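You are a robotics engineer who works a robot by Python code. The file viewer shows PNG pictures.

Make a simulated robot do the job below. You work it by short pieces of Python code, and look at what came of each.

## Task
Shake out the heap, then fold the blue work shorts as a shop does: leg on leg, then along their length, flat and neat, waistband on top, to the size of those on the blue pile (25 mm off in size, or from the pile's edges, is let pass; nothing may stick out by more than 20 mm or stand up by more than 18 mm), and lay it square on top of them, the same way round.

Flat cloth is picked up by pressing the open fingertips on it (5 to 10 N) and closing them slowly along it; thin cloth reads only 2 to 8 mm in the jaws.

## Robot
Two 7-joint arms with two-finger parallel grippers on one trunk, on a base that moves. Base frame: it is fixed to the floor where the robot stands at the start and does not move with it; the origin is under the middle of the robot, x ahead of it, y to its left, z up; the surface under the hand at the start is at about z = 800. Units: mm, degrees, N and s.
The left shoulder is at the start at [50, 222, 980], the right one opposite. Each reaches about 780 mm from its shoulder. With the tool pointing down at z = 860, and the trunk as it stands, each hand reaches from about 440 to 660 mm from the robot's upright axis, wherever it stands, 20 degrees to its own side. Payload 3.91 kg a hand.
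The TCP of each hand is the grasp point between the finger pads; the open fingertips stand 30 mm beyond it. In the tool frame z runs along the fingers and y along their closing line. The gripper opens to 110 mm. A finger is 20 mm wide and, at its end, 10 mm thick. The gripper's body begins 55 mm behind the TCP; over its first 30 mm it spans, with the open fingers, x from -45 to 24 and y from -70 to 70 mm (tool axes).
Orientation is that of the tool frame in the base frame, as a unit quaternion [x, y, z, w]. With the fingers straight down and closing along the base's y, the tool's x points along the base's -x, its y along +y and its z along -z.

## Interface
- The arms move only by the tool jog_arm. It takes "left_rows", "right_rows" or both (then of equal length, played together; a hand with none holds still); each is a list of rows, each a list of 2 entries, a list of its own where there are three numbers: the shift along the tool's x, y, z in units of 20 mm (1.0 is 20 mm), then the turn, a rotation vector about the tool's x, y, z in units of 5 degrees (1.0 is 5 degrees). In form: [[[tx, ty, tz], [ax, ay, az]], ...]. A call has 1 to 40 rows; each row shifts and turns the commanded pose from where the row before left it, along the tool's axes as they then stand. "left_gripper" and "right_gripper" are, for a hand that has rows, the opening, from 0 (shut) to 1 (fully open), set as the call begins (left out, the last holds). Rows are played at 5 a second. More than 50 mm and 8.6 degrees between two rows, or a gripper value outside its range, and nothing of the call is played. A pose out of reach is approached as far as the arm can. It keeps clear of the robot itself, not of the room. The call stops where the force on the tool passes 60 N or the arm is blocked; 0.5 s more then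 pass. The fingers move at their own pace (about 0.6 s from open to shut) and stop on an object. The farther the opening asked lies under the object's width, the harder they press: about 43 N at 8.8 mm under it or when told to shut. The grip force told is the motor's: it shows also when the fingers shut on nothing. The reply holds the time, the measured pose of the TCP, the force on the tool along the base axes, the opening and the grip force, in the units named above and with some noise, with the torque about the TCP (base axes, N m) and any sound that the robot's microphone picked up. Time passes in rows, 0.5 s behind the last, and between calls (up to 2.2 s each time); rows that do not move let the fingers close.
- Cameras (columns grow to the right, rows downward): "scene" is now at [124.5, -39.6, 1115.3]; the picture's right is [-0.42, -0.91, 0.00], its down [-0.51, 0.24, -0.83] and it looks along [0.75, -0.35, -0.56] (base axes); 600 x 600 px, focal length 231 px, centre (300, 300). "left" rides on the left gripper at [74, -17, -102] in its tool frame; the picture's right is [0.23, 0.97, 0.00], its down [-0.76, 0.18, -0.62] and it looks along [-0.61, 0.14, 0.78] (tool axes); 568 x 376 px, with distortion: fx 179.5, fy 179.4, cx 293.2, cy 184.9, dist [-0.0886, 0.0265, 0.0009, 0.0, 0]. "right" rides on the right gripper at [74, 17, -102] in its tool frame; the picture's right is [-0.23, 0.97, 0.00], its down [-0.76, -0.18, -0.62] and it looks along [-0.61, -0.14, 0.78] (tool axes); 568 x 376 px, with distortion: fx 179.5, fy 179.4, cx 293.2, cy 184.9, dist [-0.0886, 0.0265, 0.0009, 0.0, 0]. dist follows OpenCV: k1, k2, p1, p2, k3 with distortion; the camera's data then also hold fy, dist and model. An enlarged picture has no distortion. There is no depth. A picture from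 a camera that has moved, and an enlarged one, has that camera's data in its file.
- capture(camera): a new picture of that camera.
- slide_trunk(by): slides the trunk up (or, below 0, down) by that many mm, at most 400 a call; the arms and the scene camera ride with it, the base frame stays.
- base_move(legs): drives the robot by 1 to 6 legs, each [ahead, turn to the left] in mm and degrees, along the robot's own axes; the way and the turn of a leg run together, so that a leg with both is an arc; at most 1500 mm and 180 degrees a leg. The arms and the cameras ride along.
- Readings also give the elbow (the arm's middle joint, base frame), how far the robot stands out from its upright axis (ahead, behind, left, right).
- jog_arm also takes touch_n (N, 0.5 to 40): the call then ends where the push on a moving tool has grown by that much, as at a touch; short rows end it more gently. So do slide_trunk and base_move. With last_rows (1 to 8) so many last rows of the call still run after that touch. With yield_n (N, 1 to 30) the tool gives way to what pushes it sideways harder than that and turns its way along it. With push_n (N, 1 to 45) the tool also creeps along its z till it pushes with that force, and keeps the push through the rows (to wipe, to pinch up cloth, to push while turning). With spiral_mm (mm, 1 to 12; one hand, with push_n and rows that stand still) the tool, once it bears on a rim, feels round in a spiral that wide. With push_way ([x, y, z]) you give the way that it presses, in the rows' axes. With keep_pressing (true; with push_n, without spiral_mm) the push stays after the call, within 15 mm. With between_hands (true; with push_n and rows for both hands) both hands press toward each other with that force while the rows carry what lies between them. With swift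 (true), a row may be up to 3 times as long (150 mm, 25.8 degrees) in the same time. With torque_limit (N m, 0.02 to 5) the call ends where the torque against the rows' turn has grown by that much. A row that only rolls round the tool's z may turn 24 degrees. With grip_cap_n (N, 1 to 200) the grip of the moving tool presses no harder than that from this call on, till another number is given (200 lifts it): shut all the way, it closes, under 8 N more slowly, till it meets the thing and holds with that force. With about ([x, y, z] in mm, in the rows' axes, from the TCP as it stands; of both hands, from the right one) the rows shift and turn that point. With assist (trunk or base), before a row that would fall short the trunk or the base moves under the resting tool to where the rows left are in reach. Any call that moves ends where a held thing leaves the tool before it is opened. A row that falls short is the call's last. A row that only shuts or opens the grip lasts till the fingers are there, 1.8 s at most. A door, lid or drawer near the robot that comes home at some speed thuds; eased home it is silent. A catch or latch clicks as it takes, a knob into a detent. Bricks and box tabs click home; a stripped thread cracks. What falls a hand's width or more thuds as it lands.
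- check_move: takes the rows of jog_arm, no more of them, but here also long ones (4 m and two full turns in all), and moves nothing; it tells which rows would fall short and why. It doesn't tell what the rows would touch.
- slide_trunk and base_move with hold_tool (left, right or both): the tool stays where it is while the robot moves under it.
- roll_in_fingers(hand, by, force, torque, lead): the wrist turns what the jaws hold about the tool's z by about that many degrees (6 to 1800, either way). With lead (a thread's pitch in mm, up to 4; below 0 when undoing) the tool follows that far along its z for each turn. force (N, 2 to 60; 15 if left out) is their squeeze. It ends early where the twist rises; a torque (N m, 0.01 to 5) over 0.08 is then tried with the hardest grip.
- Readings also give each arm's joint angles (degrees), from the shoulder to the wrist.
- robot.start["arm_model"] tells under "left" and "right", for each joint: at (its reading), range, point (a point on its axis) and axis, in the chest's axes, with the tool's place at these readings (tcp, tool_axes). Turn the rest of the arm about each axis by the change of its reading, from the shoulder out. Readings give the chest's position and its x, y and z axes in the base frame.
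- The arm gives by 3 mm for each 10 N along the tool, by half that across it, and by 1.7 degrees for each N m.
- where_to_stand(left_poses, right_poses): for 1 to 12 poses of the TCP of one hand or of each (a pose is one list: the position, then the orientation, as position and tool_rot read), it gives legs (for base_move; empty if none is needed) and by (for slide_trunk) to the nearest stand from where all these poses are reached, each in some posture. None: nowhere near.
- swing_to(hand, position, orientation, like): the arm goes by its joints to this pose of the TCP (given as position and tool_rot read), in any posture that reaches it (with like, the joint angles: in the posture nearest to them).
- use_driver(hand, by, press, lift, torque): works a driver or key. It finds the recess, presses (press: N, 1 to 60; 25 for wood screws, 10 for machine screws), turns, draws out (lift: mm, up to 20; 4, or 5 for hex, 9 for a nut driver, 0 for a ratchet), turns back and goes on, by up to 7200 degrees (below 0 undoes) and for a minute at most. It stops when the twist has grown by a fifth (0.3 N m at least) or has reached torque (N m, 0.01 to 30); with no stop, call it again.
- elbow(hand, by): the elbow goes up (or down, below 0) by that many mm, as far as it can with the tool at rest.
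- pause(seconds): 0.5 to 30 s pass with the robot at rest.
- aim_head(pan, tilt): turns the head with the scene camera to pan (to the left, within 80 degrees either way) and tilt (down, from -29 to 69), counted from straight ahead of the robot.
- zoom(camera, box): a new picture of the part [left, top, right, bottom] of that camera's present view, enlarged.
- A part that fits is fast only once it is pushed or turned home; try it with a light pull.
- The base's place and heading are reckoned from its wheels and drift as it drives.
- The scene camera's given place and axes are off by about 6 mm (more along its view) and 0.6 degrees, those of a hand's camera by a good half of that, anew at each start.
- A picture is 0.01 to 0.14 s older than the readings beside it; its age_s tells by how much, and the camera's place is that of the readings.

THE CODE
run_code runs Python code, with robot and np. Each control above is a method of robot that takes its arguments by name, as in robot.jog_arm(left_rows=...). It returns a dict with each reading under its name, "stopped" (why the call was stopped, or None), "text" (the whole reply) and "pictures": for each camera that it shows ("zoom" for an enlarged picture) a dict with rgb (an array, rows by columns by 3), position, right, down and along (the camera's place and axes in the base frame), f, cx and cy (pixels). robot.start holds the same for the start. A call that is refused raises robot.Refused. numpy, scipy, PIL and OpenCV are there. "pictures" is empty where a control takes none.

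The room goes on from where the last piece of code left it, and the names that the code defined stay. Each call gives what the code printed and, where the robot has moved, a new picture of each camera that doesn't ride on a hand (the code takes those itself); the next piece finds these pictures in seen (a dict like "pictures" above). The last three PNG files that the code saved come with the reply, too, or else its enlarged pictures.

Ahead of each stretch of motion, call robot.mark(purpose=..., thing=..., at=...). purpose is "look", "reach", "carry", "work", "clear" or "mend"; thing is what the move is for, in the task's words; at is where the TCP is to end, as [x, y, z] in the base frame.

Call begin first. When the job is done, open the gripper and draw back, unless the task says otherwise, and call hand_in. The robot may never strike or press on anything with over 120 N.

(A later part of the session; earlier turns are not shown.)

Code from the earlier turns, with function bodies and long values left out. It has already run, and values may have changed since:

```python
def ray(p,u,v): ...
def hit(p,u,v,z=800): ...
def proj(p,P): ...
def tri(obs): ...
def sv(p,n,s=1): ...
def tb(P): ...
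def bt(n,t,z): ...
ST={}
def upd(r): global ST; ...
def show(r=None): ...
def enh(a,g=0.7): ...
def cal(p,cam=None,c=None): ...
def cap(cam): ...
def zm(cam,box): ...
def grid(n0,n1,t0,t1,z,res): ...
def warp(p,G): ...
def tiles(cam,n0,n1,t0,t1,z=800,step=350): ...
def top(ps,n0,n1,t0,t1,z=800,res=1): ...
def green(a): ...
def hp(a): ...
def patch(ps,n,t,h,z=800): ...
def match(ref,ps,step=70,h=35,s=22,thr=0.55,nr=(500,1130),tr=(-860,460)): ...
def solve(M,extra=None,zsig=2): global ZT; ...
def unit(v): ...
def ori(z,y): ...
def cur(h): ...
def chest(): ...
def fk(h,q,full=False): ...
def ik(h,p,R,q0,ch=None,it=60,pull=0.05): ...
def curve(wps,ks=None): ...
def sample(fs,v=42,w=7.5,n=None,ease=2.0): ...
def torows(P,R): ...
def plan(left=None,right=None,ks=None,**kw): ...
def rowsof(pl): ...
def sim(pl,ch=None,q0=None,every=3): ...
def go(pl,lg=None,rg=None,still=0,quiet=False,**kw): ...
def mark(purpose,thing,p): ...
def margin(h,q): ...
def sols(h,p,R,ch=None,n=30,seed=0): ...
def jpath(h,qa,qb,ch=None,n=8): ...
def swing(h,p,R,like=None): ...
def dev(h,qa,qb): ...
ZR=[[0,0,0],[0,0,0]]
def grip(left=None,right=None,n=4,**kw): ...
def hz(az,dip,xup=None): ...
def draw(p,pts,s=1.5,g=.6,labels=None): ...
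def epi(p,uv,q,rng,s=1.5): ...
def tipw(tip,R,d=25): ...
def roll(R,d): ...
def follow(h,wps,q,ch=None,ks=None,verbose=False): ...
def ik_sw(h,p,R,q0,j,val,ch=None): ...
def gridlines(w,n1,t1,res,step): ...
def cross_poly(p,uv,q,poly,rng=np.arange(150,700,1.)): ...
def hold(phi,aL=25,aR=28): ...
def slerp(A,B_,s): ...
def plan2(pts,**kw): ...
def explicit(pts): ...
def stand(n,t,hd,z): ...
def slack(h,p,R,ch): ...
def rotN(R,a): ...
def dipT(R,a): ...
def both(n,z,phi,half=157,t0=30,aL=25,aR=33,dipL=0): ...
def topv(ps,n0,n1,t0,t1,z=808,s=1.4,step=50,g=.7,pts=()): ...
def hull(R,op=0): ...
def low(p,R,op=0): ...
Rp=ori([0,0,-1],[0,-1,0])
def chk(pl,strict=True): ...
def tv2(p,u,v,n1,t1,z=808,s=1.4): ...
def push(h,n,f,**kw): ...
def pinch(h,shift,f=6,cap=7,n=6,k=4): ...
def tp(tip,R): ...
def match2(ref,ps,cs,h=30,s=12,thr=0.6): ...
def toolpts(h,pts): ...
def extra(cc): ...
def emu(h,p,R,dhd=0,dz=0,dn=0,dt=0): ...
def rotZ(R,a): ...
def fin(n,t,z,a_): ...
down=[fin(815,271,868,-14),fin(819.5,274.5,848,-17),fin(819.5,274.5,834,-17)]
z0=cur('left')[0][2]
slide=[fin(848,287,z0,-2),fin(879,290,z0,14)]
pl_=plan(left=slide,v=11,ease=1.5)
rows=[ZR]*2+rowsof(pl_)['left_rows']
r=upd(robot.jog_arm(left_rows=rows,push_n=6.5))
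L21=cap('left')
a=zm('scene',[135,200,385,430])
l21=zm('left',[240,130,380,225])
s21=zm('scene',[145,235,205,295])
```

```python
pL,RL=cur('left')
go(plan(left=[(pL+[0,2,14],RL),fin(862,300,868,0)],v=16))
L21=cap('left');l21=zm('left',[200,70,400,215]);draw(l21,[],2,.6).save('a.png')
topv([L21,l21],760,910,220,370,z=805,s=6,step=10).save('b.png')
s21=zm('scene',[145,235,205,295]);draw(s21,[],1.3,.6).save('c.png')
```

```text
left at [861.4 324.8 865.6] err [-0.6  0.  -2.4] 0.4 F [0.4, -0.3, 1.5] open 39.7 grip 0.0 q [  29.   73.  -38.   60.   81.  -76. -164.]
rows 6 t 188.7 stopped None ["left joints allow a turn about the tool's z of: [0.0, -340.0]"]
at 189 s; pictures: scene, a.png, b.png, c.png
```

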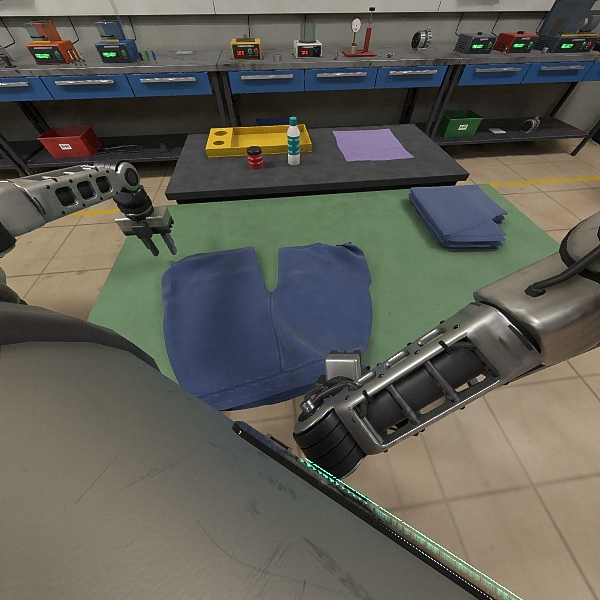

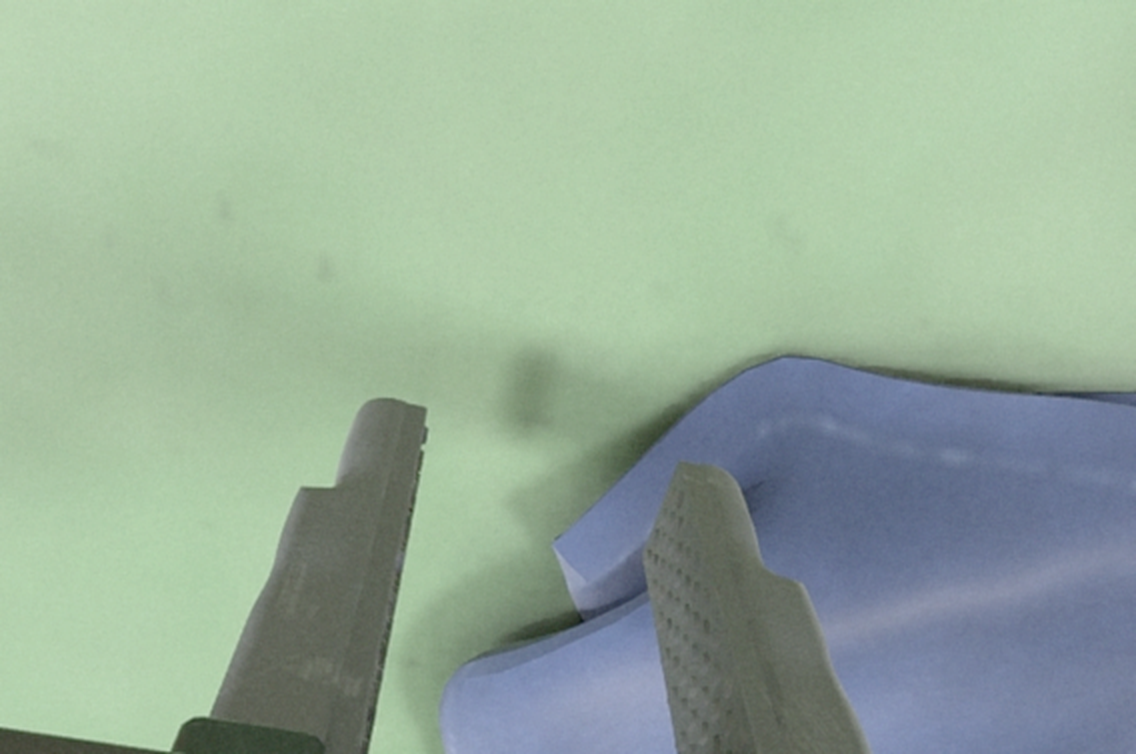

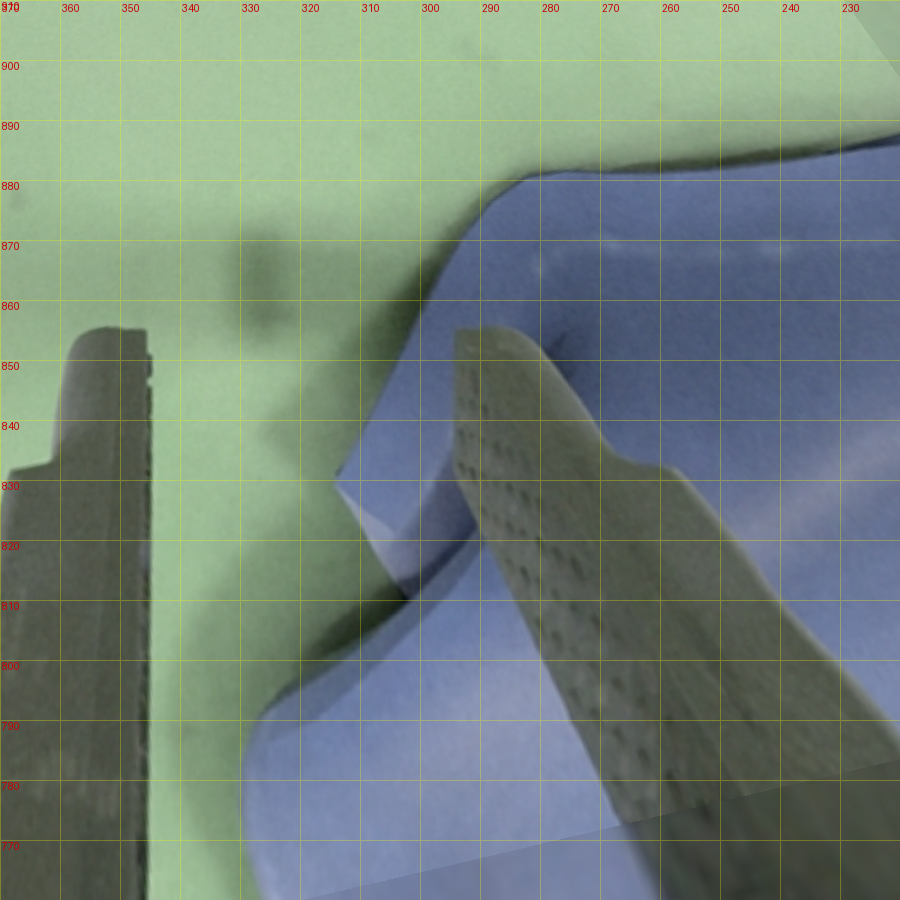

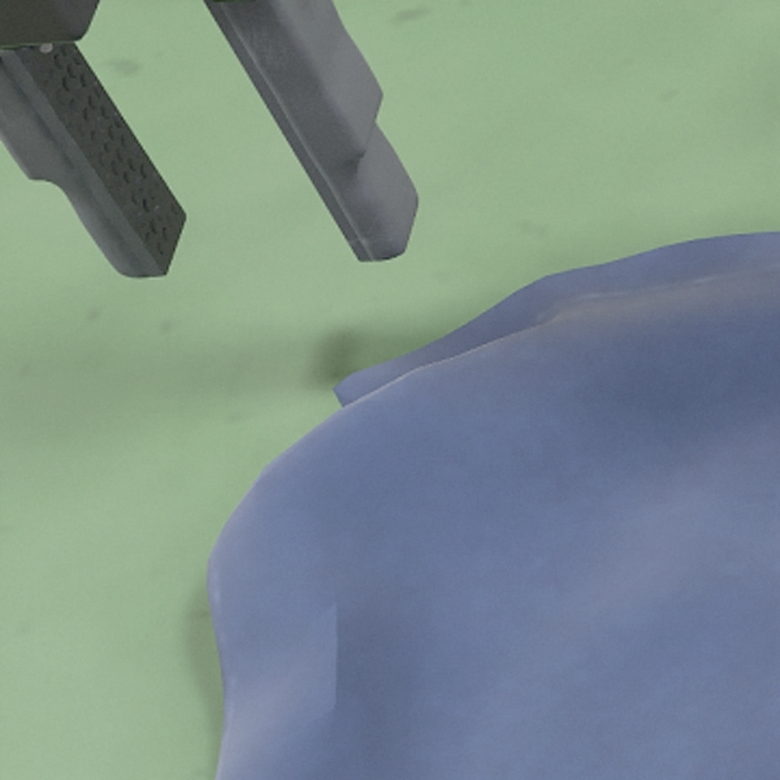

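```python
down=[fin(843,313,858,-6),fin(840,309.5,844,-8),fin(840,309,833,-8)]
slide=[fin(855,327,833,0),fin(869,341,833,8)]
chk(plan(left=down+slide))
mark('mend','tucked left hem corner of the blue work shorts',slide[-1][0])
go(plan(left=down,v=16))
z0=cur('left')[0][2]
slide=[fin(855,327,z0,0),fin(869,341,z0,8)]
rows=[ZR]*2+rowsof(plan(left=slide,v=11,ease=1.5))['left_rows']
r=upd(robot.jog_arm(left_rows=rows,push_n=6.5));print(cur('left')[0].round(1),ST['left_ft_force'],r['stopped'])
L21=cap('left');draw(L21,[],2).save('a.png')
a=zm('scene',[135,200,385,430]);topv([cap('scene'),a],360,980,-320,400).save('c.png')
```

```text
6 rows: every row is in reach
left at [843.6 334.2 833. ] err [0.1 0.6 0. ] 0.3 F [-0.7, 0.0, 2.3] open 39.7 grip 0.0 q [  22.   74.  -38.   61.   84.  -69. -172.]
rows 6 t 190.1 stopped None ["left joints allow a turn about the tool's z of: [0.0, -340.0]"]
[865.8 364.8 831.9] [-0.7, -0.1, 4.9] None
at 192 s; pictures: scene, a.png, c.png
```

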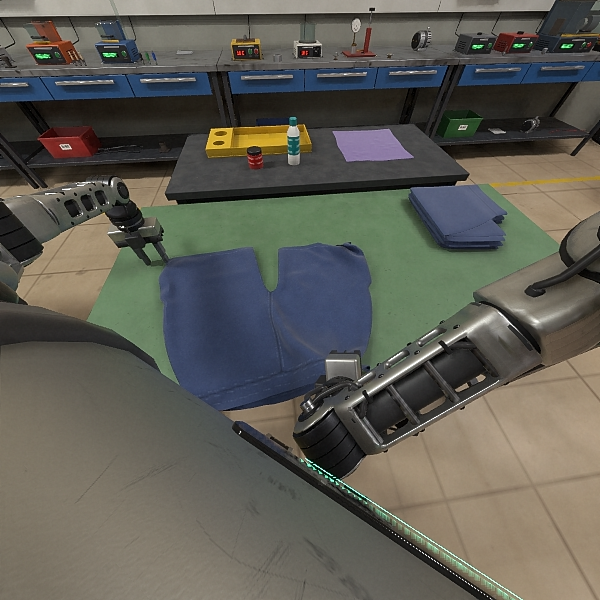

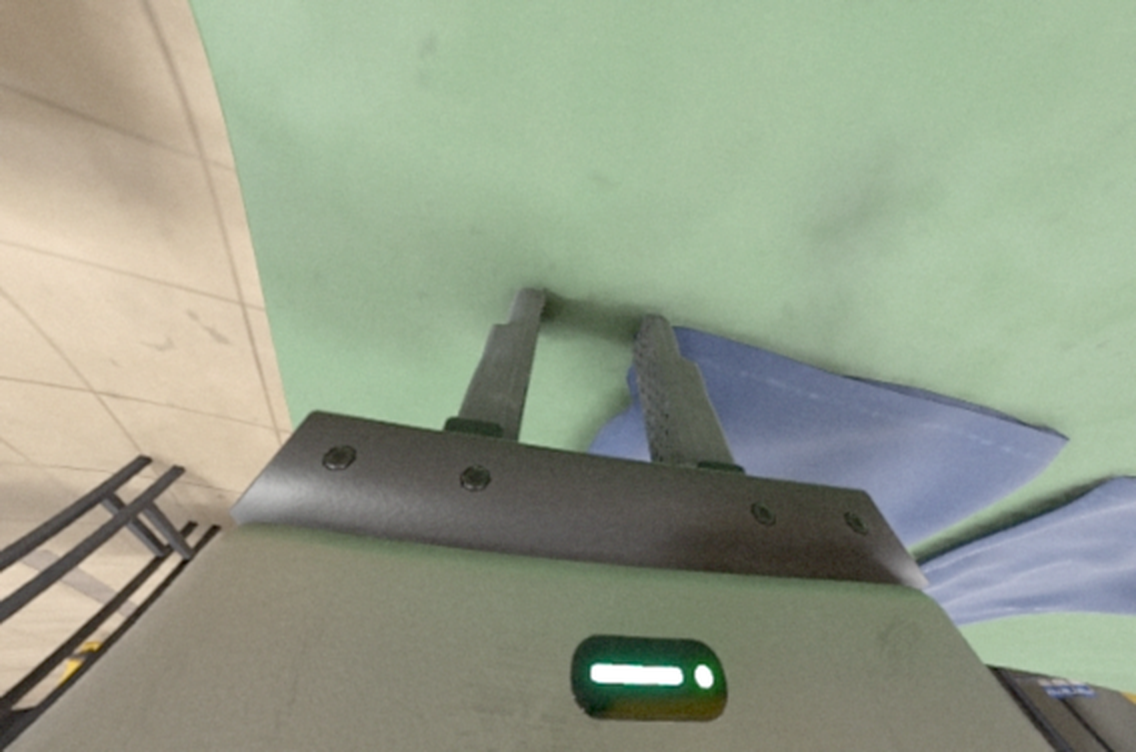

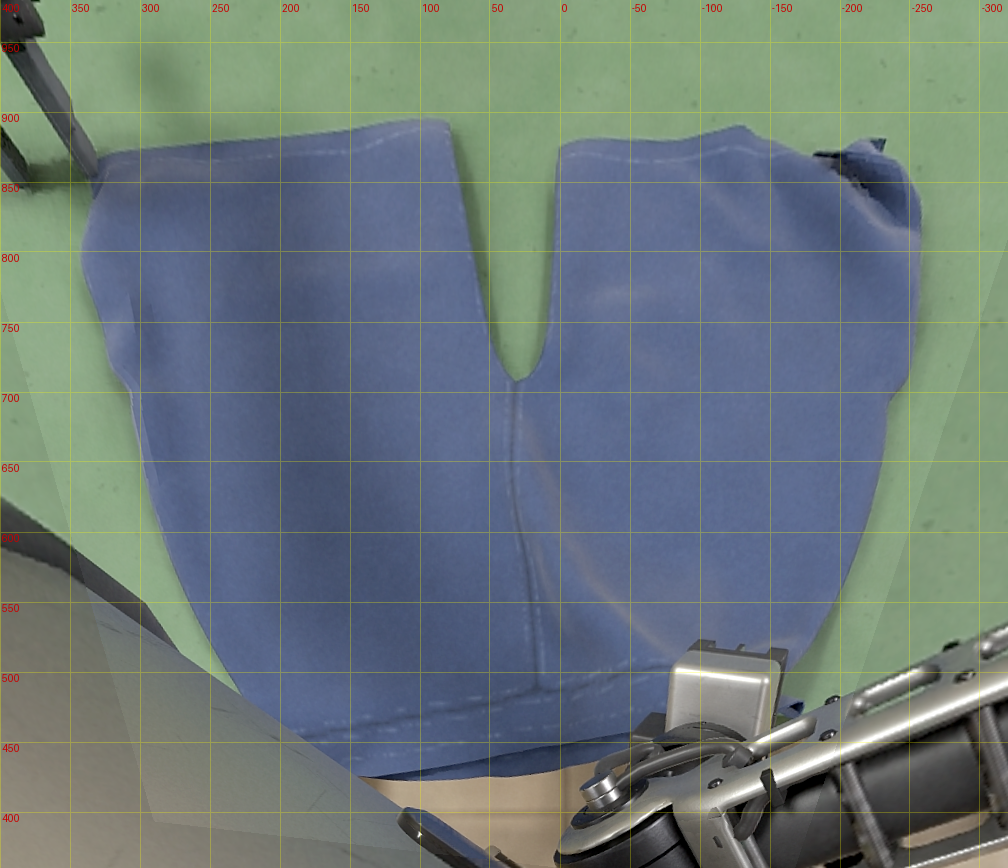

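```python
z0=cur('left')[0][2]
rows=rowsof(plan(left=[fin(883,350,z0,10)],v=9,ease=1))['left_rows']
r=upd(robot.jog_arm(left_rows=rows,push_n=6.5));print(cur('left')[0].round(1),ST['left_ft_force'],r['stopped'])
mark('reach','right hem corner of the blue work shorts',[850,300,930])
pL,RL=cur('left')
go(plan(left=[(pL+[0,0,20],RL),([862,310,925],rotZ(Rp,8))],v=28))
L22=cap('left');draw(L22,[],2).save('a.png')
a=zm('scene',[135,200,385,430]);topv([cap('scene'),a],360,980,-320,400).save('c.png')
s21=zm('scene',[140,230,220,310]);draw(s21,[],1.3,.6).save('b.png')
```

```text
[878.1 374.2 831.8] [-2.8, -0.9, 8.0] None
left at [862.3 309.7 921.7] err [ 0.3 -0.3 -3.3] 0.9 F [-0.2, -1.1, 2.3] open 39.7 grip 0.0 q [  32.   77.  -36.   67.   80.  -83. -151.]
rows 7 t 194.9 stopped None ["left joints allow a turn about the tool's z of: [20.0, -320.0]"]
at 195 s; pictures: scene, a.png, c.png, b.png
```

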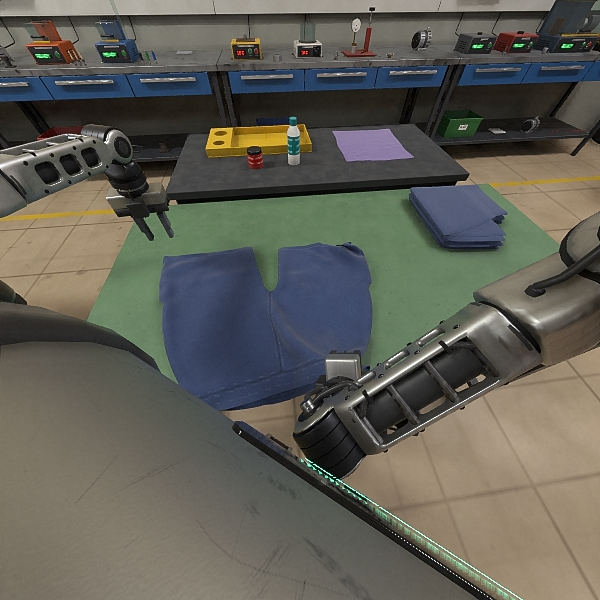

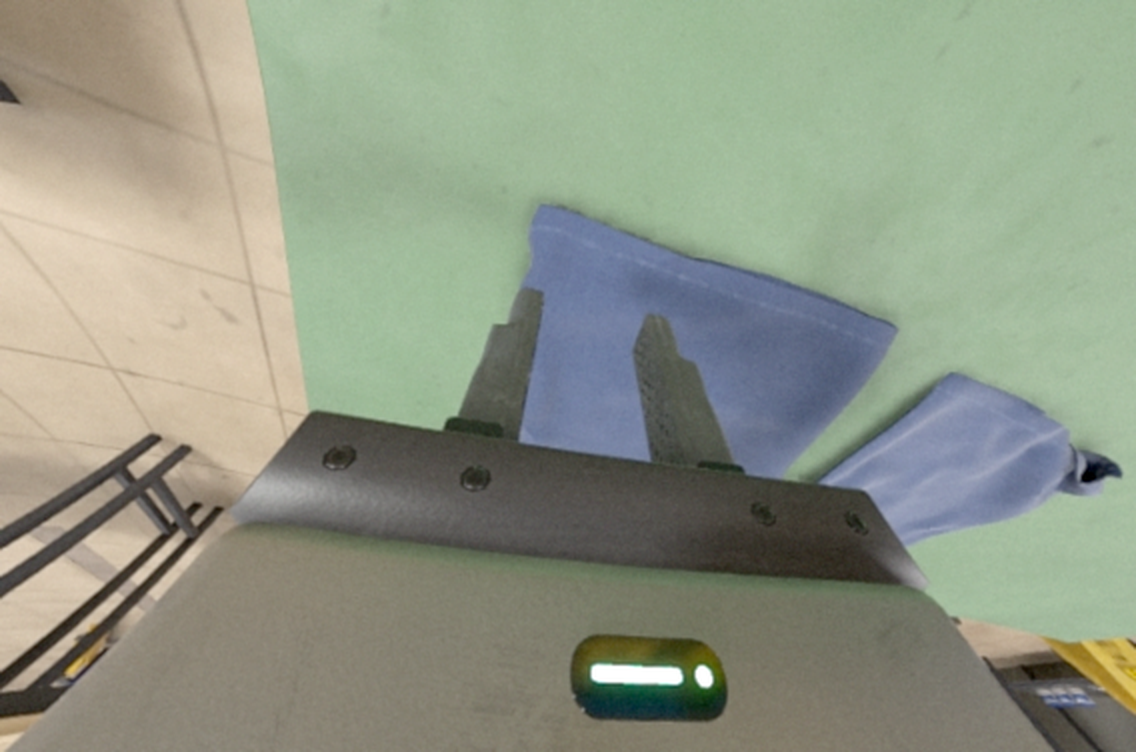

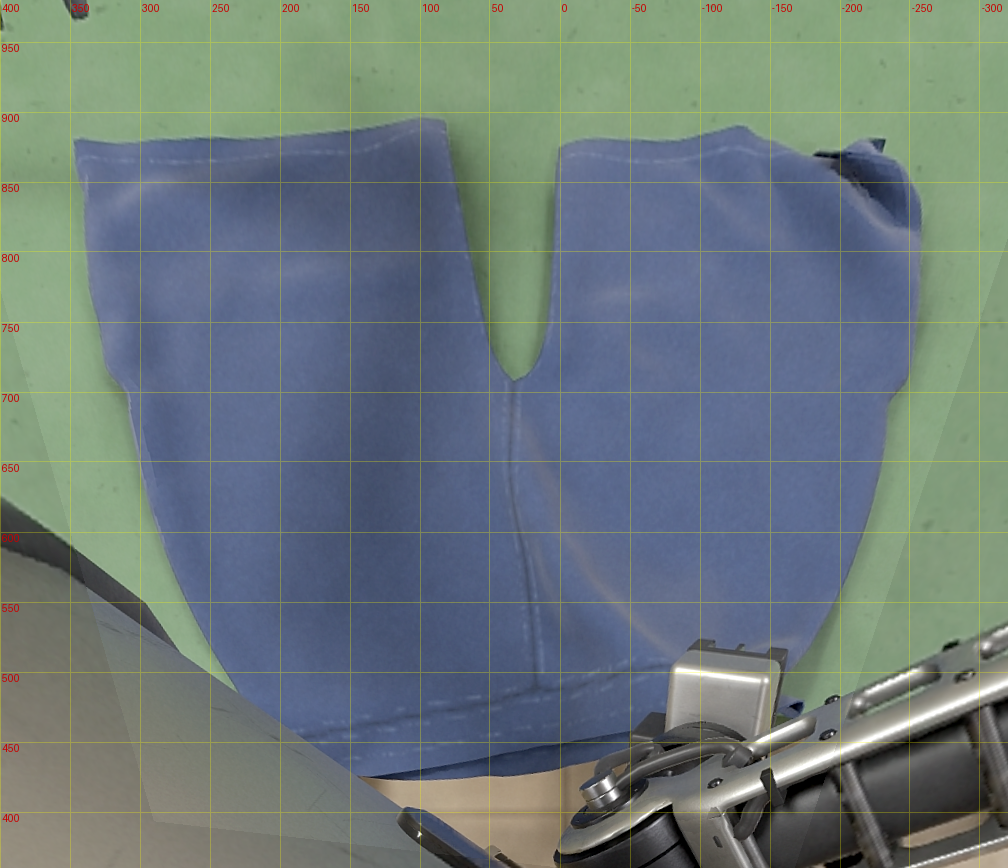

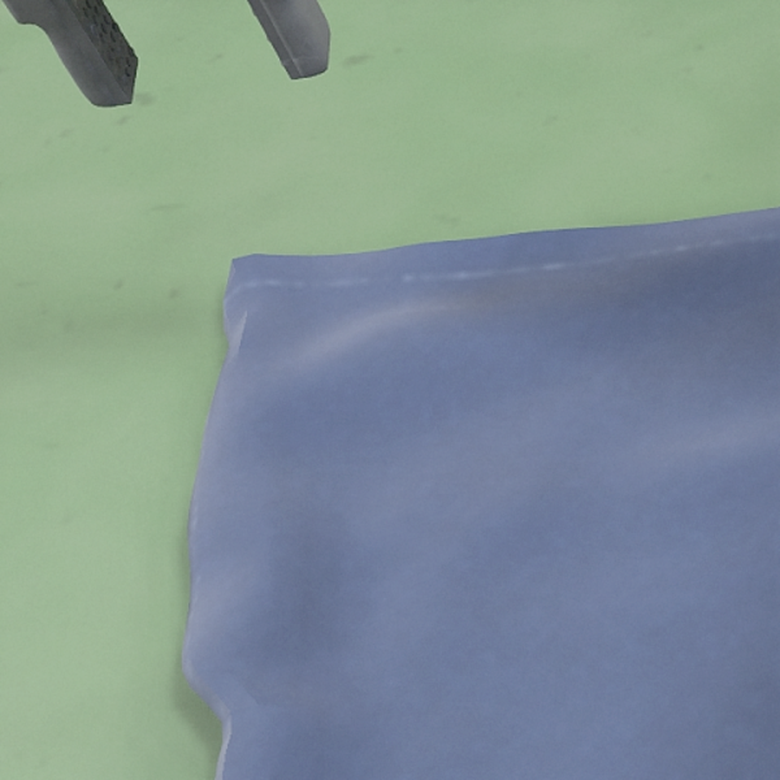

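```python
Rr=ori([0.25,-0.15,-0.95],[-0.1,-1,0])
pl_=plan(left=[([850,50,945],ori([.1,-.05,-1],[0,-1,0])),([835,-225,915],Rr)]);chk(pl_)
mark('reach','right hem corner of the blue work shorts',[835,-225,915])
go(pl_)
L23=cap('left');l23=zm('left',[190,20,400,170]);draw(l23,[],2,.6).save('a.png')
topv([L23,l23],740,920,-320,-140,z=805,s=5,step=10).save('b.png')
s23=zm('scene',[315,220,385,290]);draw(s23,[],1.3,.6).save('c.png')
```

```text
15 rows: every row is in reach
left at [ 834.8 -225.8  915. ] err [-0.2 -0.8  0. ] 0.2 F [-1.1, -1.1, 1.0] open 39.7 grip 0.1 q [  69.    6.  -54.   34.   43.  -74. -129.]
rows 15 t 198.4 stopped None ["left joints allow a turn about the tool's z of: [40.0, -320.0]"]
at 198 s; pictures: scene, a.png, b.png, c.png
```

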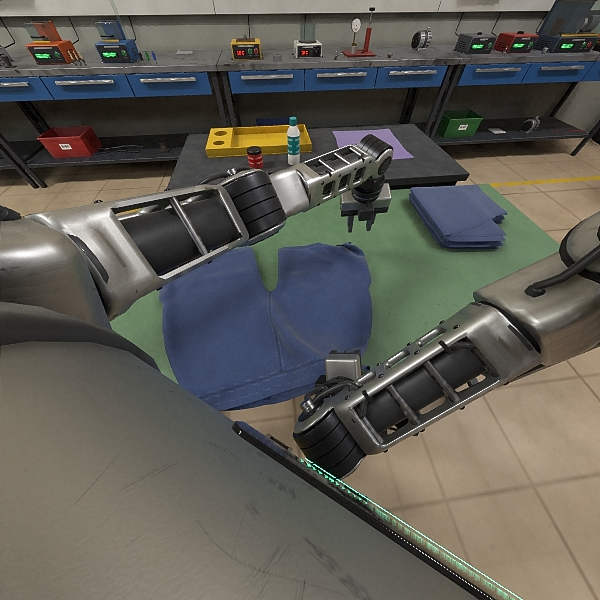

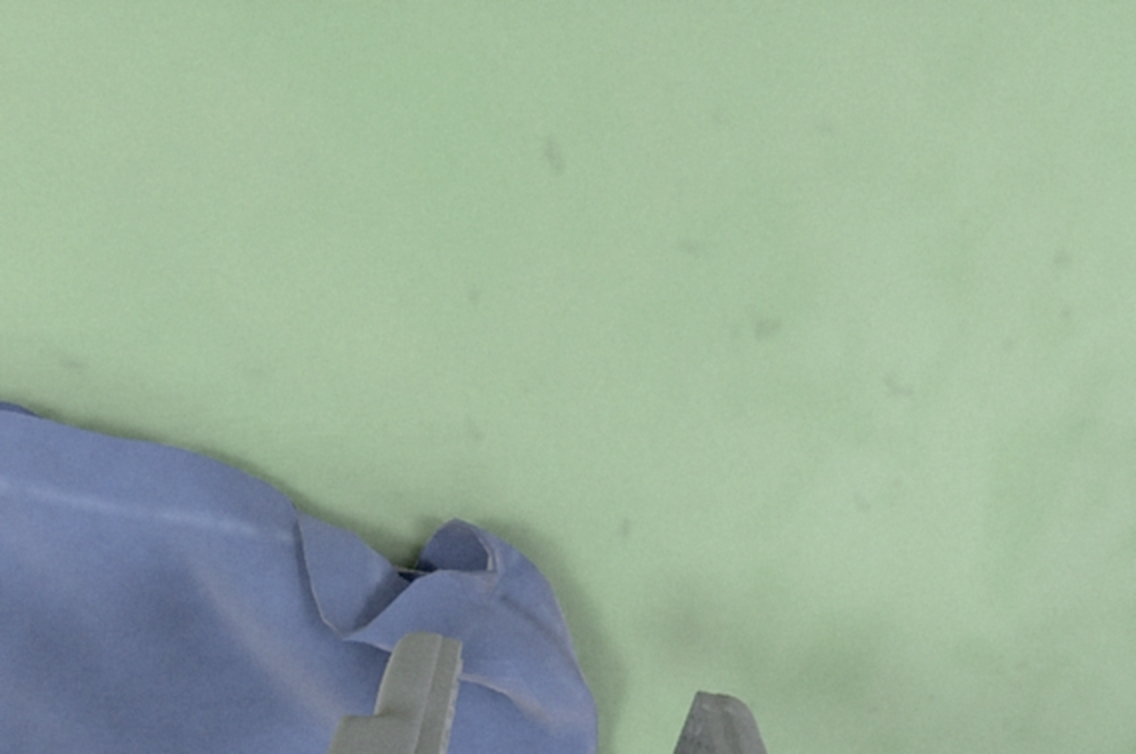

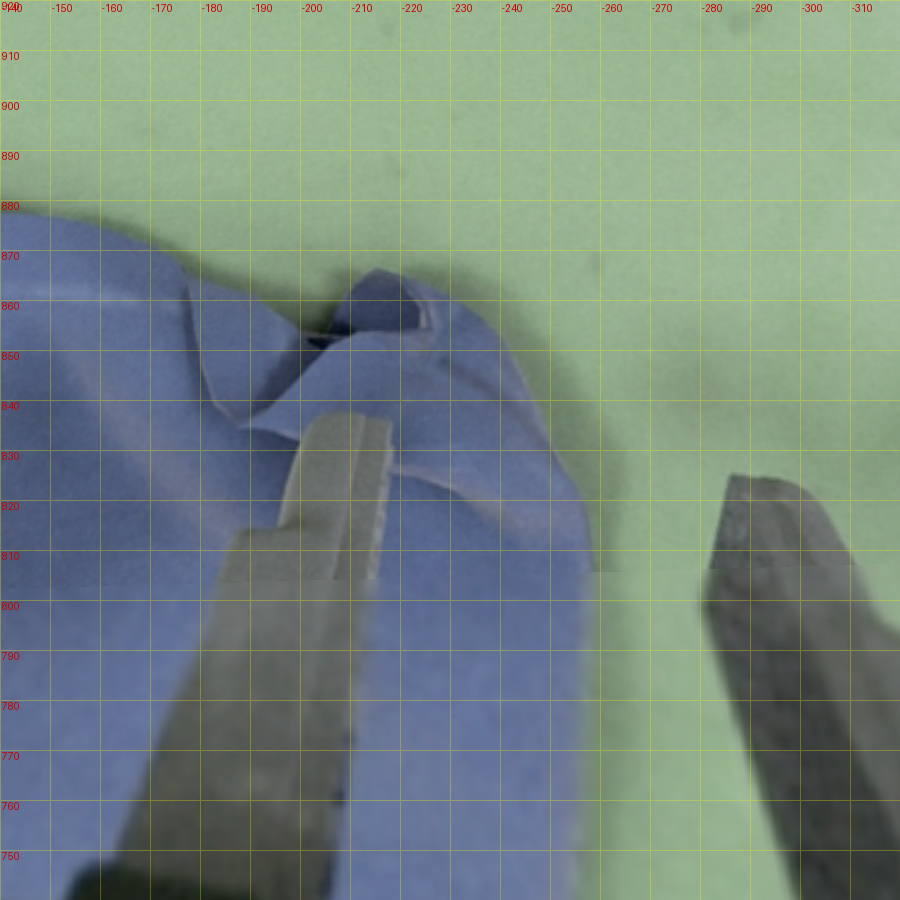

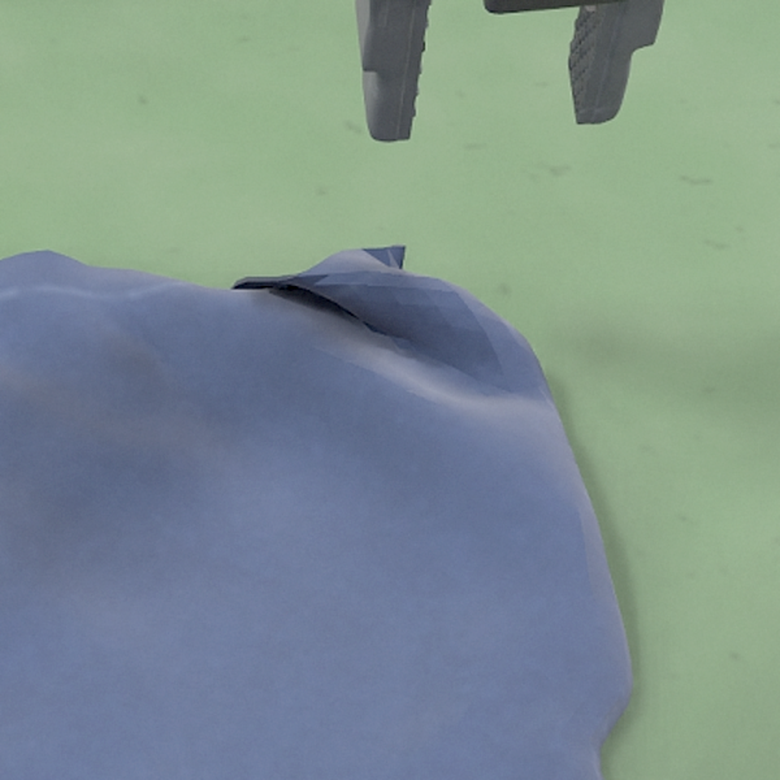

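```python
l24=zm('left',[225,110,315,170]);draw(l24,[],2,.55).save('a.png')
R24=cap('right');uv=proj(R24,bt(850,-220,815));print(uv)
r24=zm('right',[uv[0]-40,uv[1]-28,uv[0]+40,uv[1]+28]);draw(r24,[],2,.55).save('b.png')
for nm,(u1,u2) in dict(flaptip=((342,638),(232,288)),tip=((492,572),(403,247))).items():
    X,e=tri([(l23,u1[0]/2,u1[1]/2),(s23,u2[0]/1.3,u2[1]/1.3)]);print(nm,tb(X).round(0),np.round(e,1))
```

```text
[189.93615333 130.25872902]
flaptip [ 843. -180.  829.] [8.7 8.7]
tip [ 857. -222.  828.] [0. 0.]
at 198 s; pictures: a.png, b.png
```

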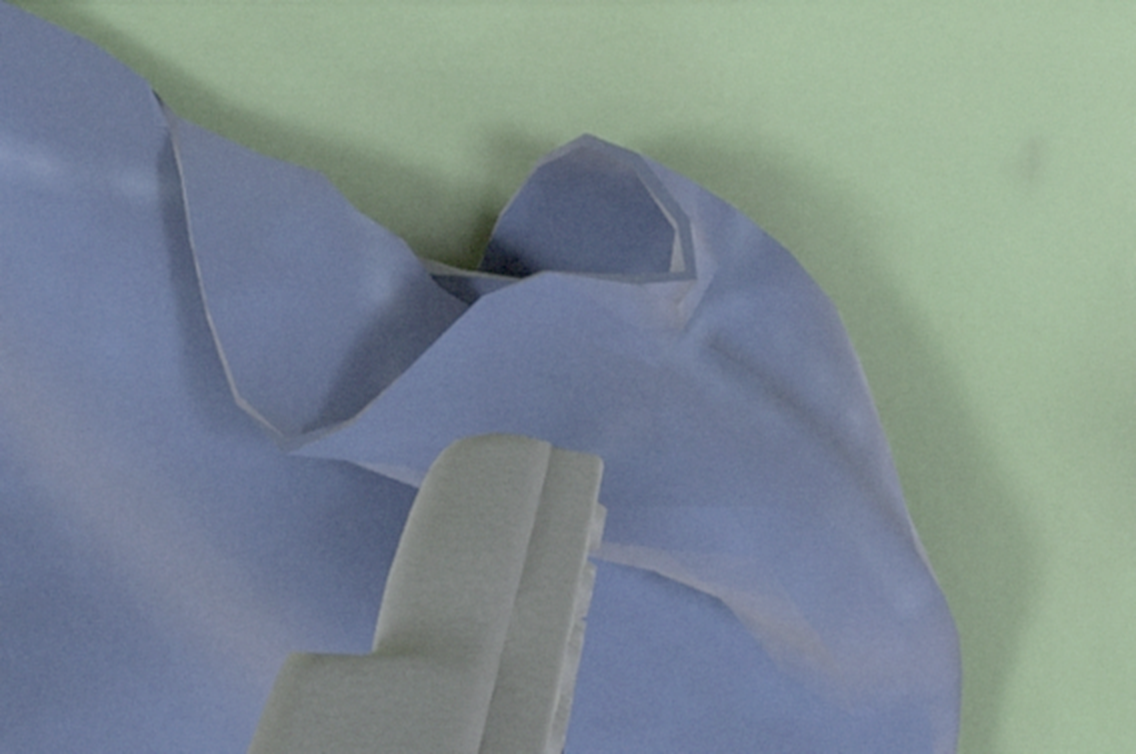

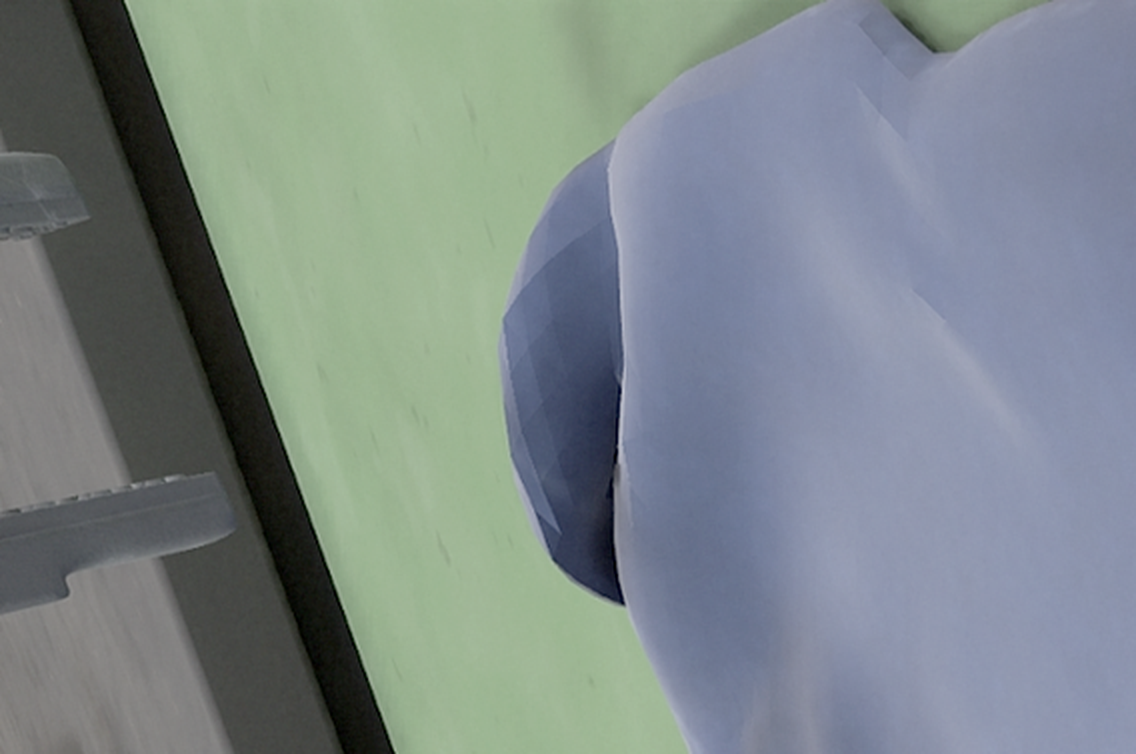

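```python
pR,RR=cur('right');print(pR+30*RR[:,2],RR.round(2))
def Rnear(ang,dip,out=25): return dipT(rotN(hold(90,25,out)[1],-ang),dip)
print(Rnear(0,52).round(2))
def Rfar(fw,side): # fw: points ahead, side: points to the left
    return ori([np.tan(np.radians(fw)),np.tan(np.radians(side)),-1],[0,-1,0])
def fold_w(a_,tc=26):
    c,s=np.cos(np.radians(a_)),np.sin(np.radians(a_));k=1-0.16*min(1,abs(s)*1.5)
    near=tp([468,18-146*c*k,822+146*s*k*.95],Rnear(a_*0.94,58+12*min(1,a_/90),25-15*s))
    far=tp([872,34-305*c*k,812+305*s*k*.97],Rfar(30,-22))
    return far,near
def emu_chk(seq,verbose=True):
    L_=[emu('left',*w[0],**e) for w,e in seq];R_=[emu('right',*w[1],**e) for w,e in seq]
    pl_=plan(left=L_,right=R_,ks=np.linspace(0,1,len(seq)+1),n=38,ease=0.01)
    chk(pl_,False)
    if verbose: sim(pl_,every=4)
g0=(tp([857,-224,806],Rfar(24,-16)),cur('right'))
for dz,hd,dn in((0,35,0),(-60,35,0)):
    print('dz',dz,'turn',hd)
    e0=dict(dz=dz);e1=dict(dz=dz,dhd=hd,dn=dn);eh=dict(dz=dz,dhd=hd/2,dn=dn/2)
    emu_chk([(g0,e0),(fold_w(25),e0),(fold_w(55),e0),(fold_w(90),e0),(fold_w(90),eh),(fold_w(90),e1),(fold_w(120),e1),(fold_w(150),e1),(fold_w(180),e1)],dz<0)
```

```text
[ 465.99772265 -128.39506507  857.18162843] [[-0.25 -0.79  0.56]
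 [-0.91 -0.01 -0.42]
 [ 0.33 -0.62 -0.71]]
[[-0.26 -0.79  0.56]
 [-0.91  0.   -0.42]
 [ 0.33 -0.62 -0.71]]
dz 0 turn 35
38 rows: left hand would fall short: row 35, 36, 37, 38 (row 35: joint 7 at its end (1 is at the shoulder); short by 17.0 mm and 0.0 degrees; another posture of the arm reaches the last pose; with assist the robot looks for a place from which the rows are in reach)
dz -60 turn 35
38 rows: left hand would fall short: row 36, 37, 38 (row 36: joint 7 at its end (1 is at the shoulder); short by 27.0 mm and 0.0 degrees; another posture of the arm reaches the last pose; with assist the robot looks for a place from which the rows are in reach)
right hand would fall short: row 12, 13, 14, 15, 22, 23, 24, 25, 26 (row 12: the arm would meet the robot's body; short by 6.0 mm and 3.0 degrees; another posture of the arm reaches the last pose; with assist the robot looks for a place from which the rows are in reach)
left 0 [ 835. -226.  915.] [  69.    6.  -55.   34.   44.  -74. -129.] 0.0 0.0 [ 615.   34. 1113.]
left 4 [ 855. -210.  963.] [  65.   21.  -58.   62.   40.  -68. -115.] 0.0 0.0 [ 642.  109. 1097.]
left 8 [ 858. -158. 1066.] [  72.   33.  -57.   77.   49.  -79. -115.] 0.0 0.0 [ 665.  162. 1140.]
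left 12 [ 858.  -44. 1122.] [  75.   53.  -56.   93.   62.  -83. -117.] 0.0 0.0 [ 661.  265. 1171.]
left 16 [ 854.    3. 1145.] [  78.   63.  -56.   97.   71.  -82. -124.] 0.0 0.0 [ 647.  308. 1188.]
left 20 [ 832. -148. 1145.] [  85.   40.  -65.   82.   70.  -79. -129.] 0.0 0.0 [ 674.  192. 1198.]
left 24 [ 773. -288. 1145.] [  90.   18.  -70.   63.   73.  -73. -137.] 0.0 0.0 [ 655.   78. 1217.]
left 28 [ 795. -263. 1126.] [  89.   23.  -72.   63.   78.  -70. -146.] 0.0 0.0 [ 663.  102. 1208.]
left 32 [ 859. -173. 1067.] [  82.   36.  -71.   66.   83.  -65. -158.] 0.0 0.0 [ 672.  173. 1179.]
left 36 [ 906. -106.  962.] [  70.   41.  -70.   57.   88.  -55. -172.] 0.0 4.3 [ 664.  201. 1135.]
left 38 [923. -82. 897.] [  63.   37.  -65.   45.   91.  -51. -172.] 0.2 17.4 [ 656.  188. 1105.]
right 0 [ 449. -116.  879.] [  84.  -13. -131.  120.   38.  -98.   31.] 0.0 0.0 [ 400. -275. 1166.]
right 4 [ 450. -103.  951.] [  95.  -10. -119.  129.   48.  -97.   14.] 0.0 0.0 [ 398. -288. 1225.]
right 8 [451. -70. 983.] [ 102.  -10. -112.  131.   53.  -88.  -13.] 0.0 0.0 [ 395. -285. 1262.]
right 12 [ 452.  -21. 1013.] [ 107.  -13. -104.  129.   61.  -81.  -41.] 0.0 0.0 [ 395. -267. 1288.]
right 16 [ 450.    3. 1024.] [ 109.  -16. -100.  125.   68.  -80.  -60.] 0.0 0.0 [ 397. -251. 1296.]
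right 20 [ 438.  -53. 1024.] [ 109.   -9. -102.  131.   70.  -84.  -49.] 0.0 0.0 [ 384. -286. 1302.]
right 24 [ 412. -104. 1024.] [ 112.   -2. -104.  138.   73.  -86.  -36.] 0.0 0.0 [ 366. -312. 1314.]
right 28 [ 423.  -89. 1015.] [ 114.   -8. -106.  135.   72.  -83.  -48.] 0.0 0.0 [ 376. -287. 1321.]
right 32 [451. -48. 987.] [ 109.  -14. -111.  129.   61.  -79.  -71.] 0.0 0.0 [ 394. -262. 1296.]
right 36 [472. -21. 937.] [  98.  -14. -118.  124.   44.  -72.  -97.] 0.0 0.0 [ 404. -269. 1241.]
right 38 [481. -13. 907.] [  92.  -11. -122.  120.   35.  -65. -111.] 0.0 0.0 [ 400. -284. 1208.]
at 198 s; pictures: scene
```

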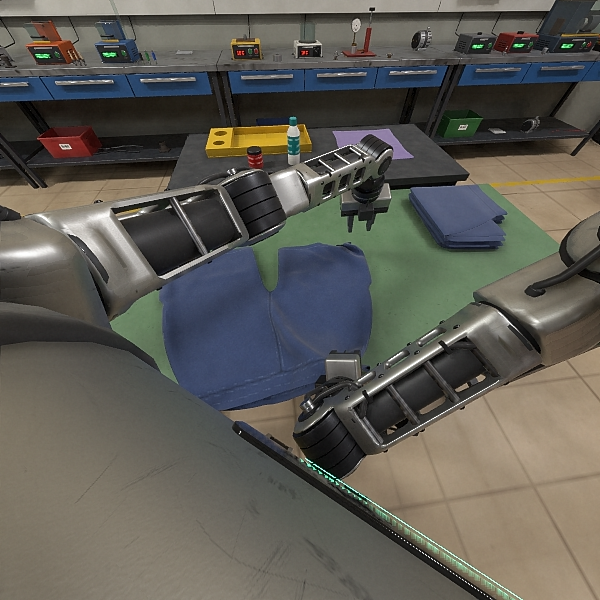

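```python
show()
```

```text
t 198.4 stopped None
left ntz [ 834.8 -225.8  915. ] rot [0.956, -0.255, 0.115, 0.094] F [-1.1, -1.1, 1.0] open 39.7 grip 0.1 q [68.7, 5.7, -53.5, 33.7, 42.9, -74.1, -129.2] elb [ 614.   34. 1112.]
right ntz [ 449.1 -115.8  878.6] rot [-0.451, 0.808, -0.378, 0.005] F [-0.4, 1.1, 0.1] open 3.2 grip 42.9 q [86.3, -15.1, -132.2, 119.9, 39.9, -95.9, 33.4] elb [ 404. -266. 1178.]
base nt [209.  29.] -58.2 chest [202.7, -53.9, 1209.0] out [710.0, 290.0, 310.0, 290.0] head [28.0, 55.0]
at 198 s; pictures: none, as the robot has not moved
```

```python
ps=cap('scene');pl_=cap('left');pr_=cap('right')
topv([ps],380,1000,-400,450,z=806,s=1.2).save('a.png')
draw(pl_,[(857,-222,828),(857,-224,806)],s=2).save('b.png')
draw(ps,[(857,-222,828)],s=1.6).save('c.png')
```

```text
at 198 s; pictures: a.png, b.png, c.png
```

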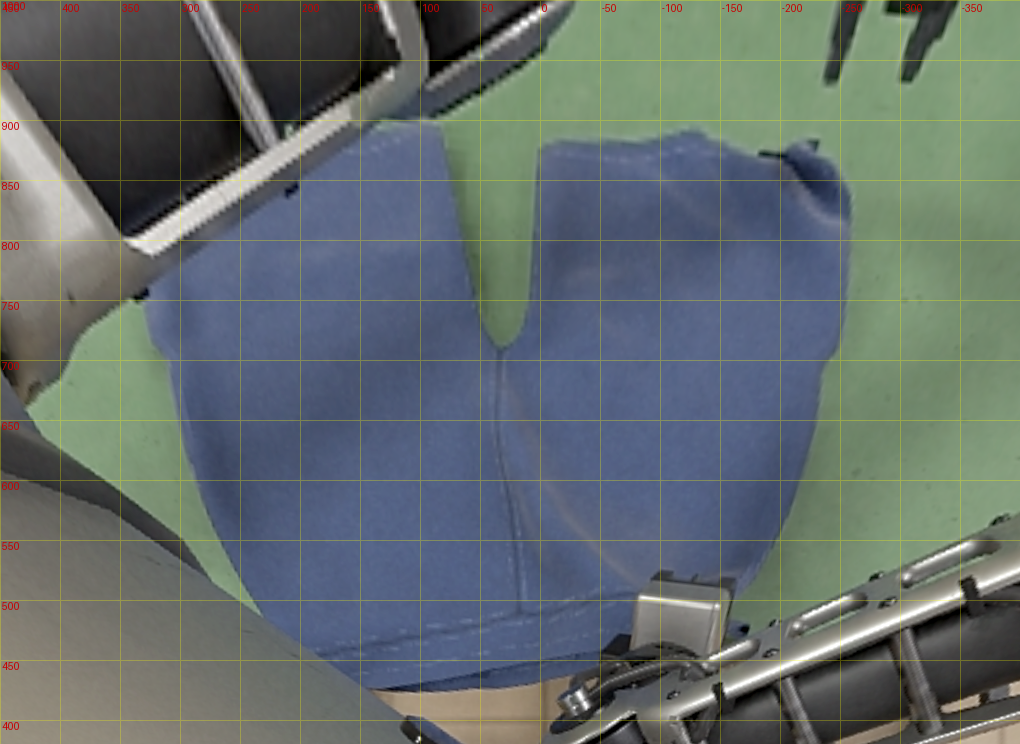

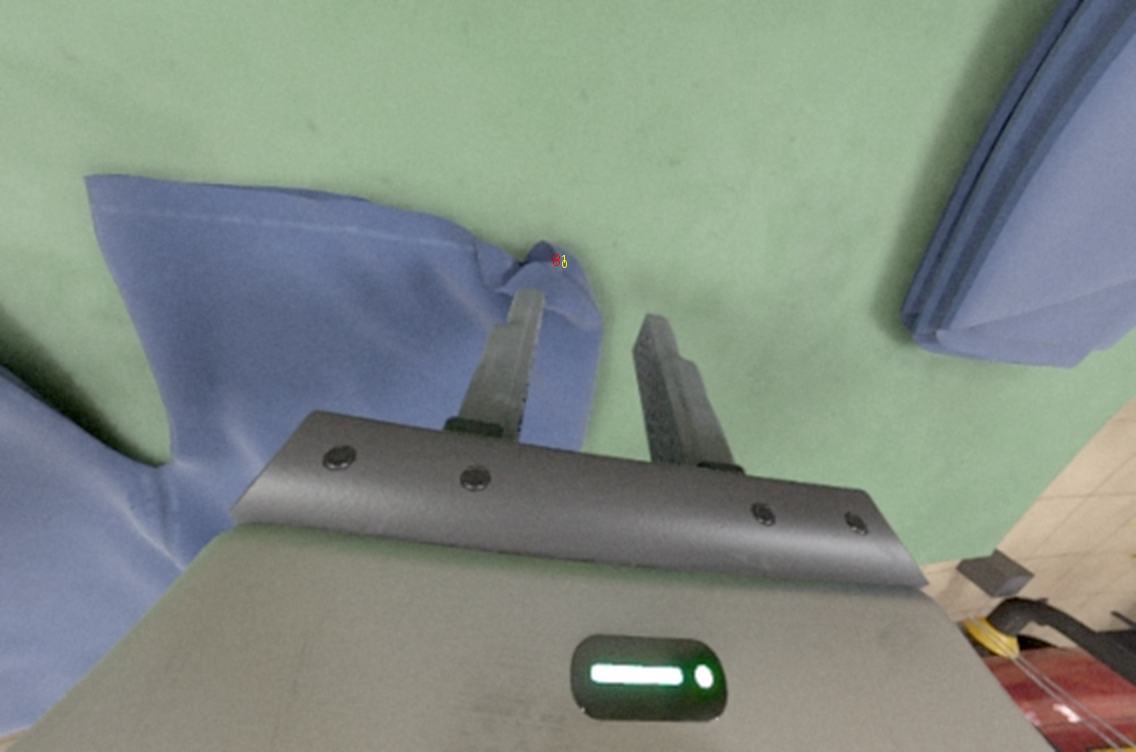

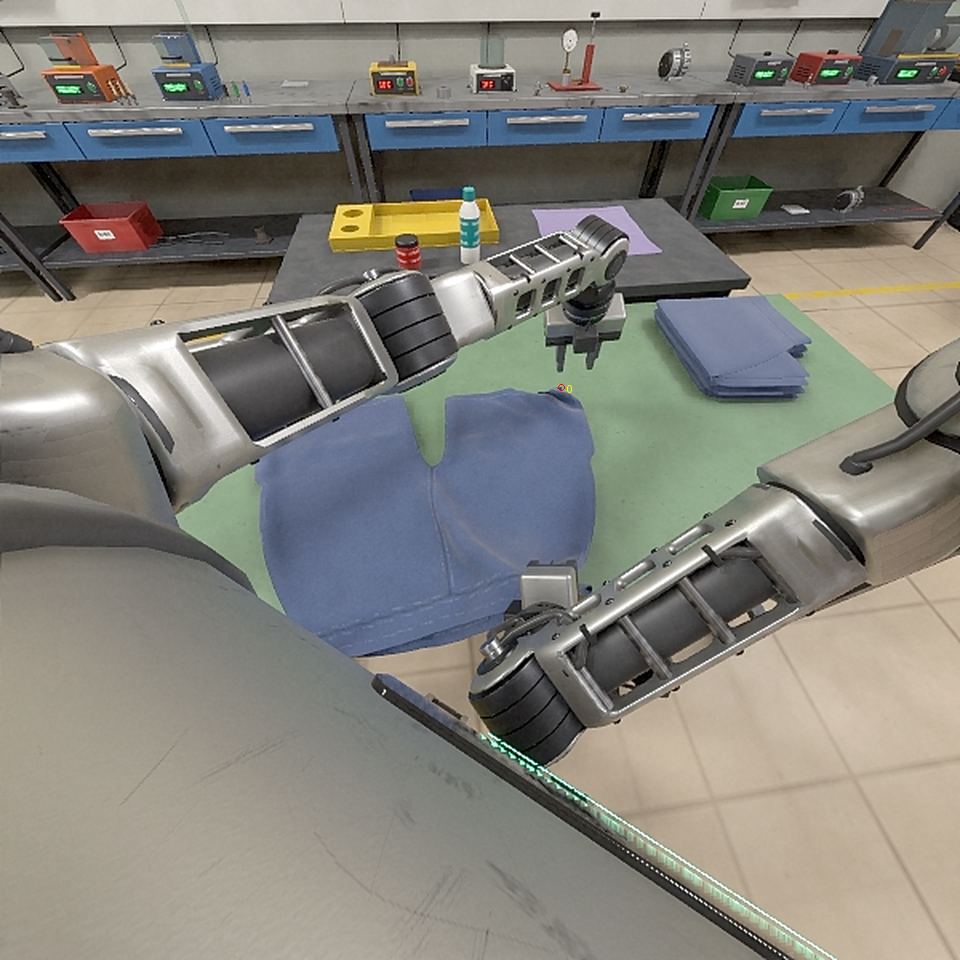

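```python
a=zm('left',[220,90,330,190]);b=zm('scene',[320,220,390,280])
draw(a,[(857,-222,828),(857,-224,806)],s=900/a['rgb'].shape[1]).save('a.png')
draw(b,[(857,-222,828),(857,-224,806)],s=900/b['rgb'].shape[1]).save('b.png')
print(a['rgb'].shape,b['rgb'].shape)
```

```text
(377, 568, 3) (600, 600, 3)
at 198 s; pictures: a.png, b.png
```

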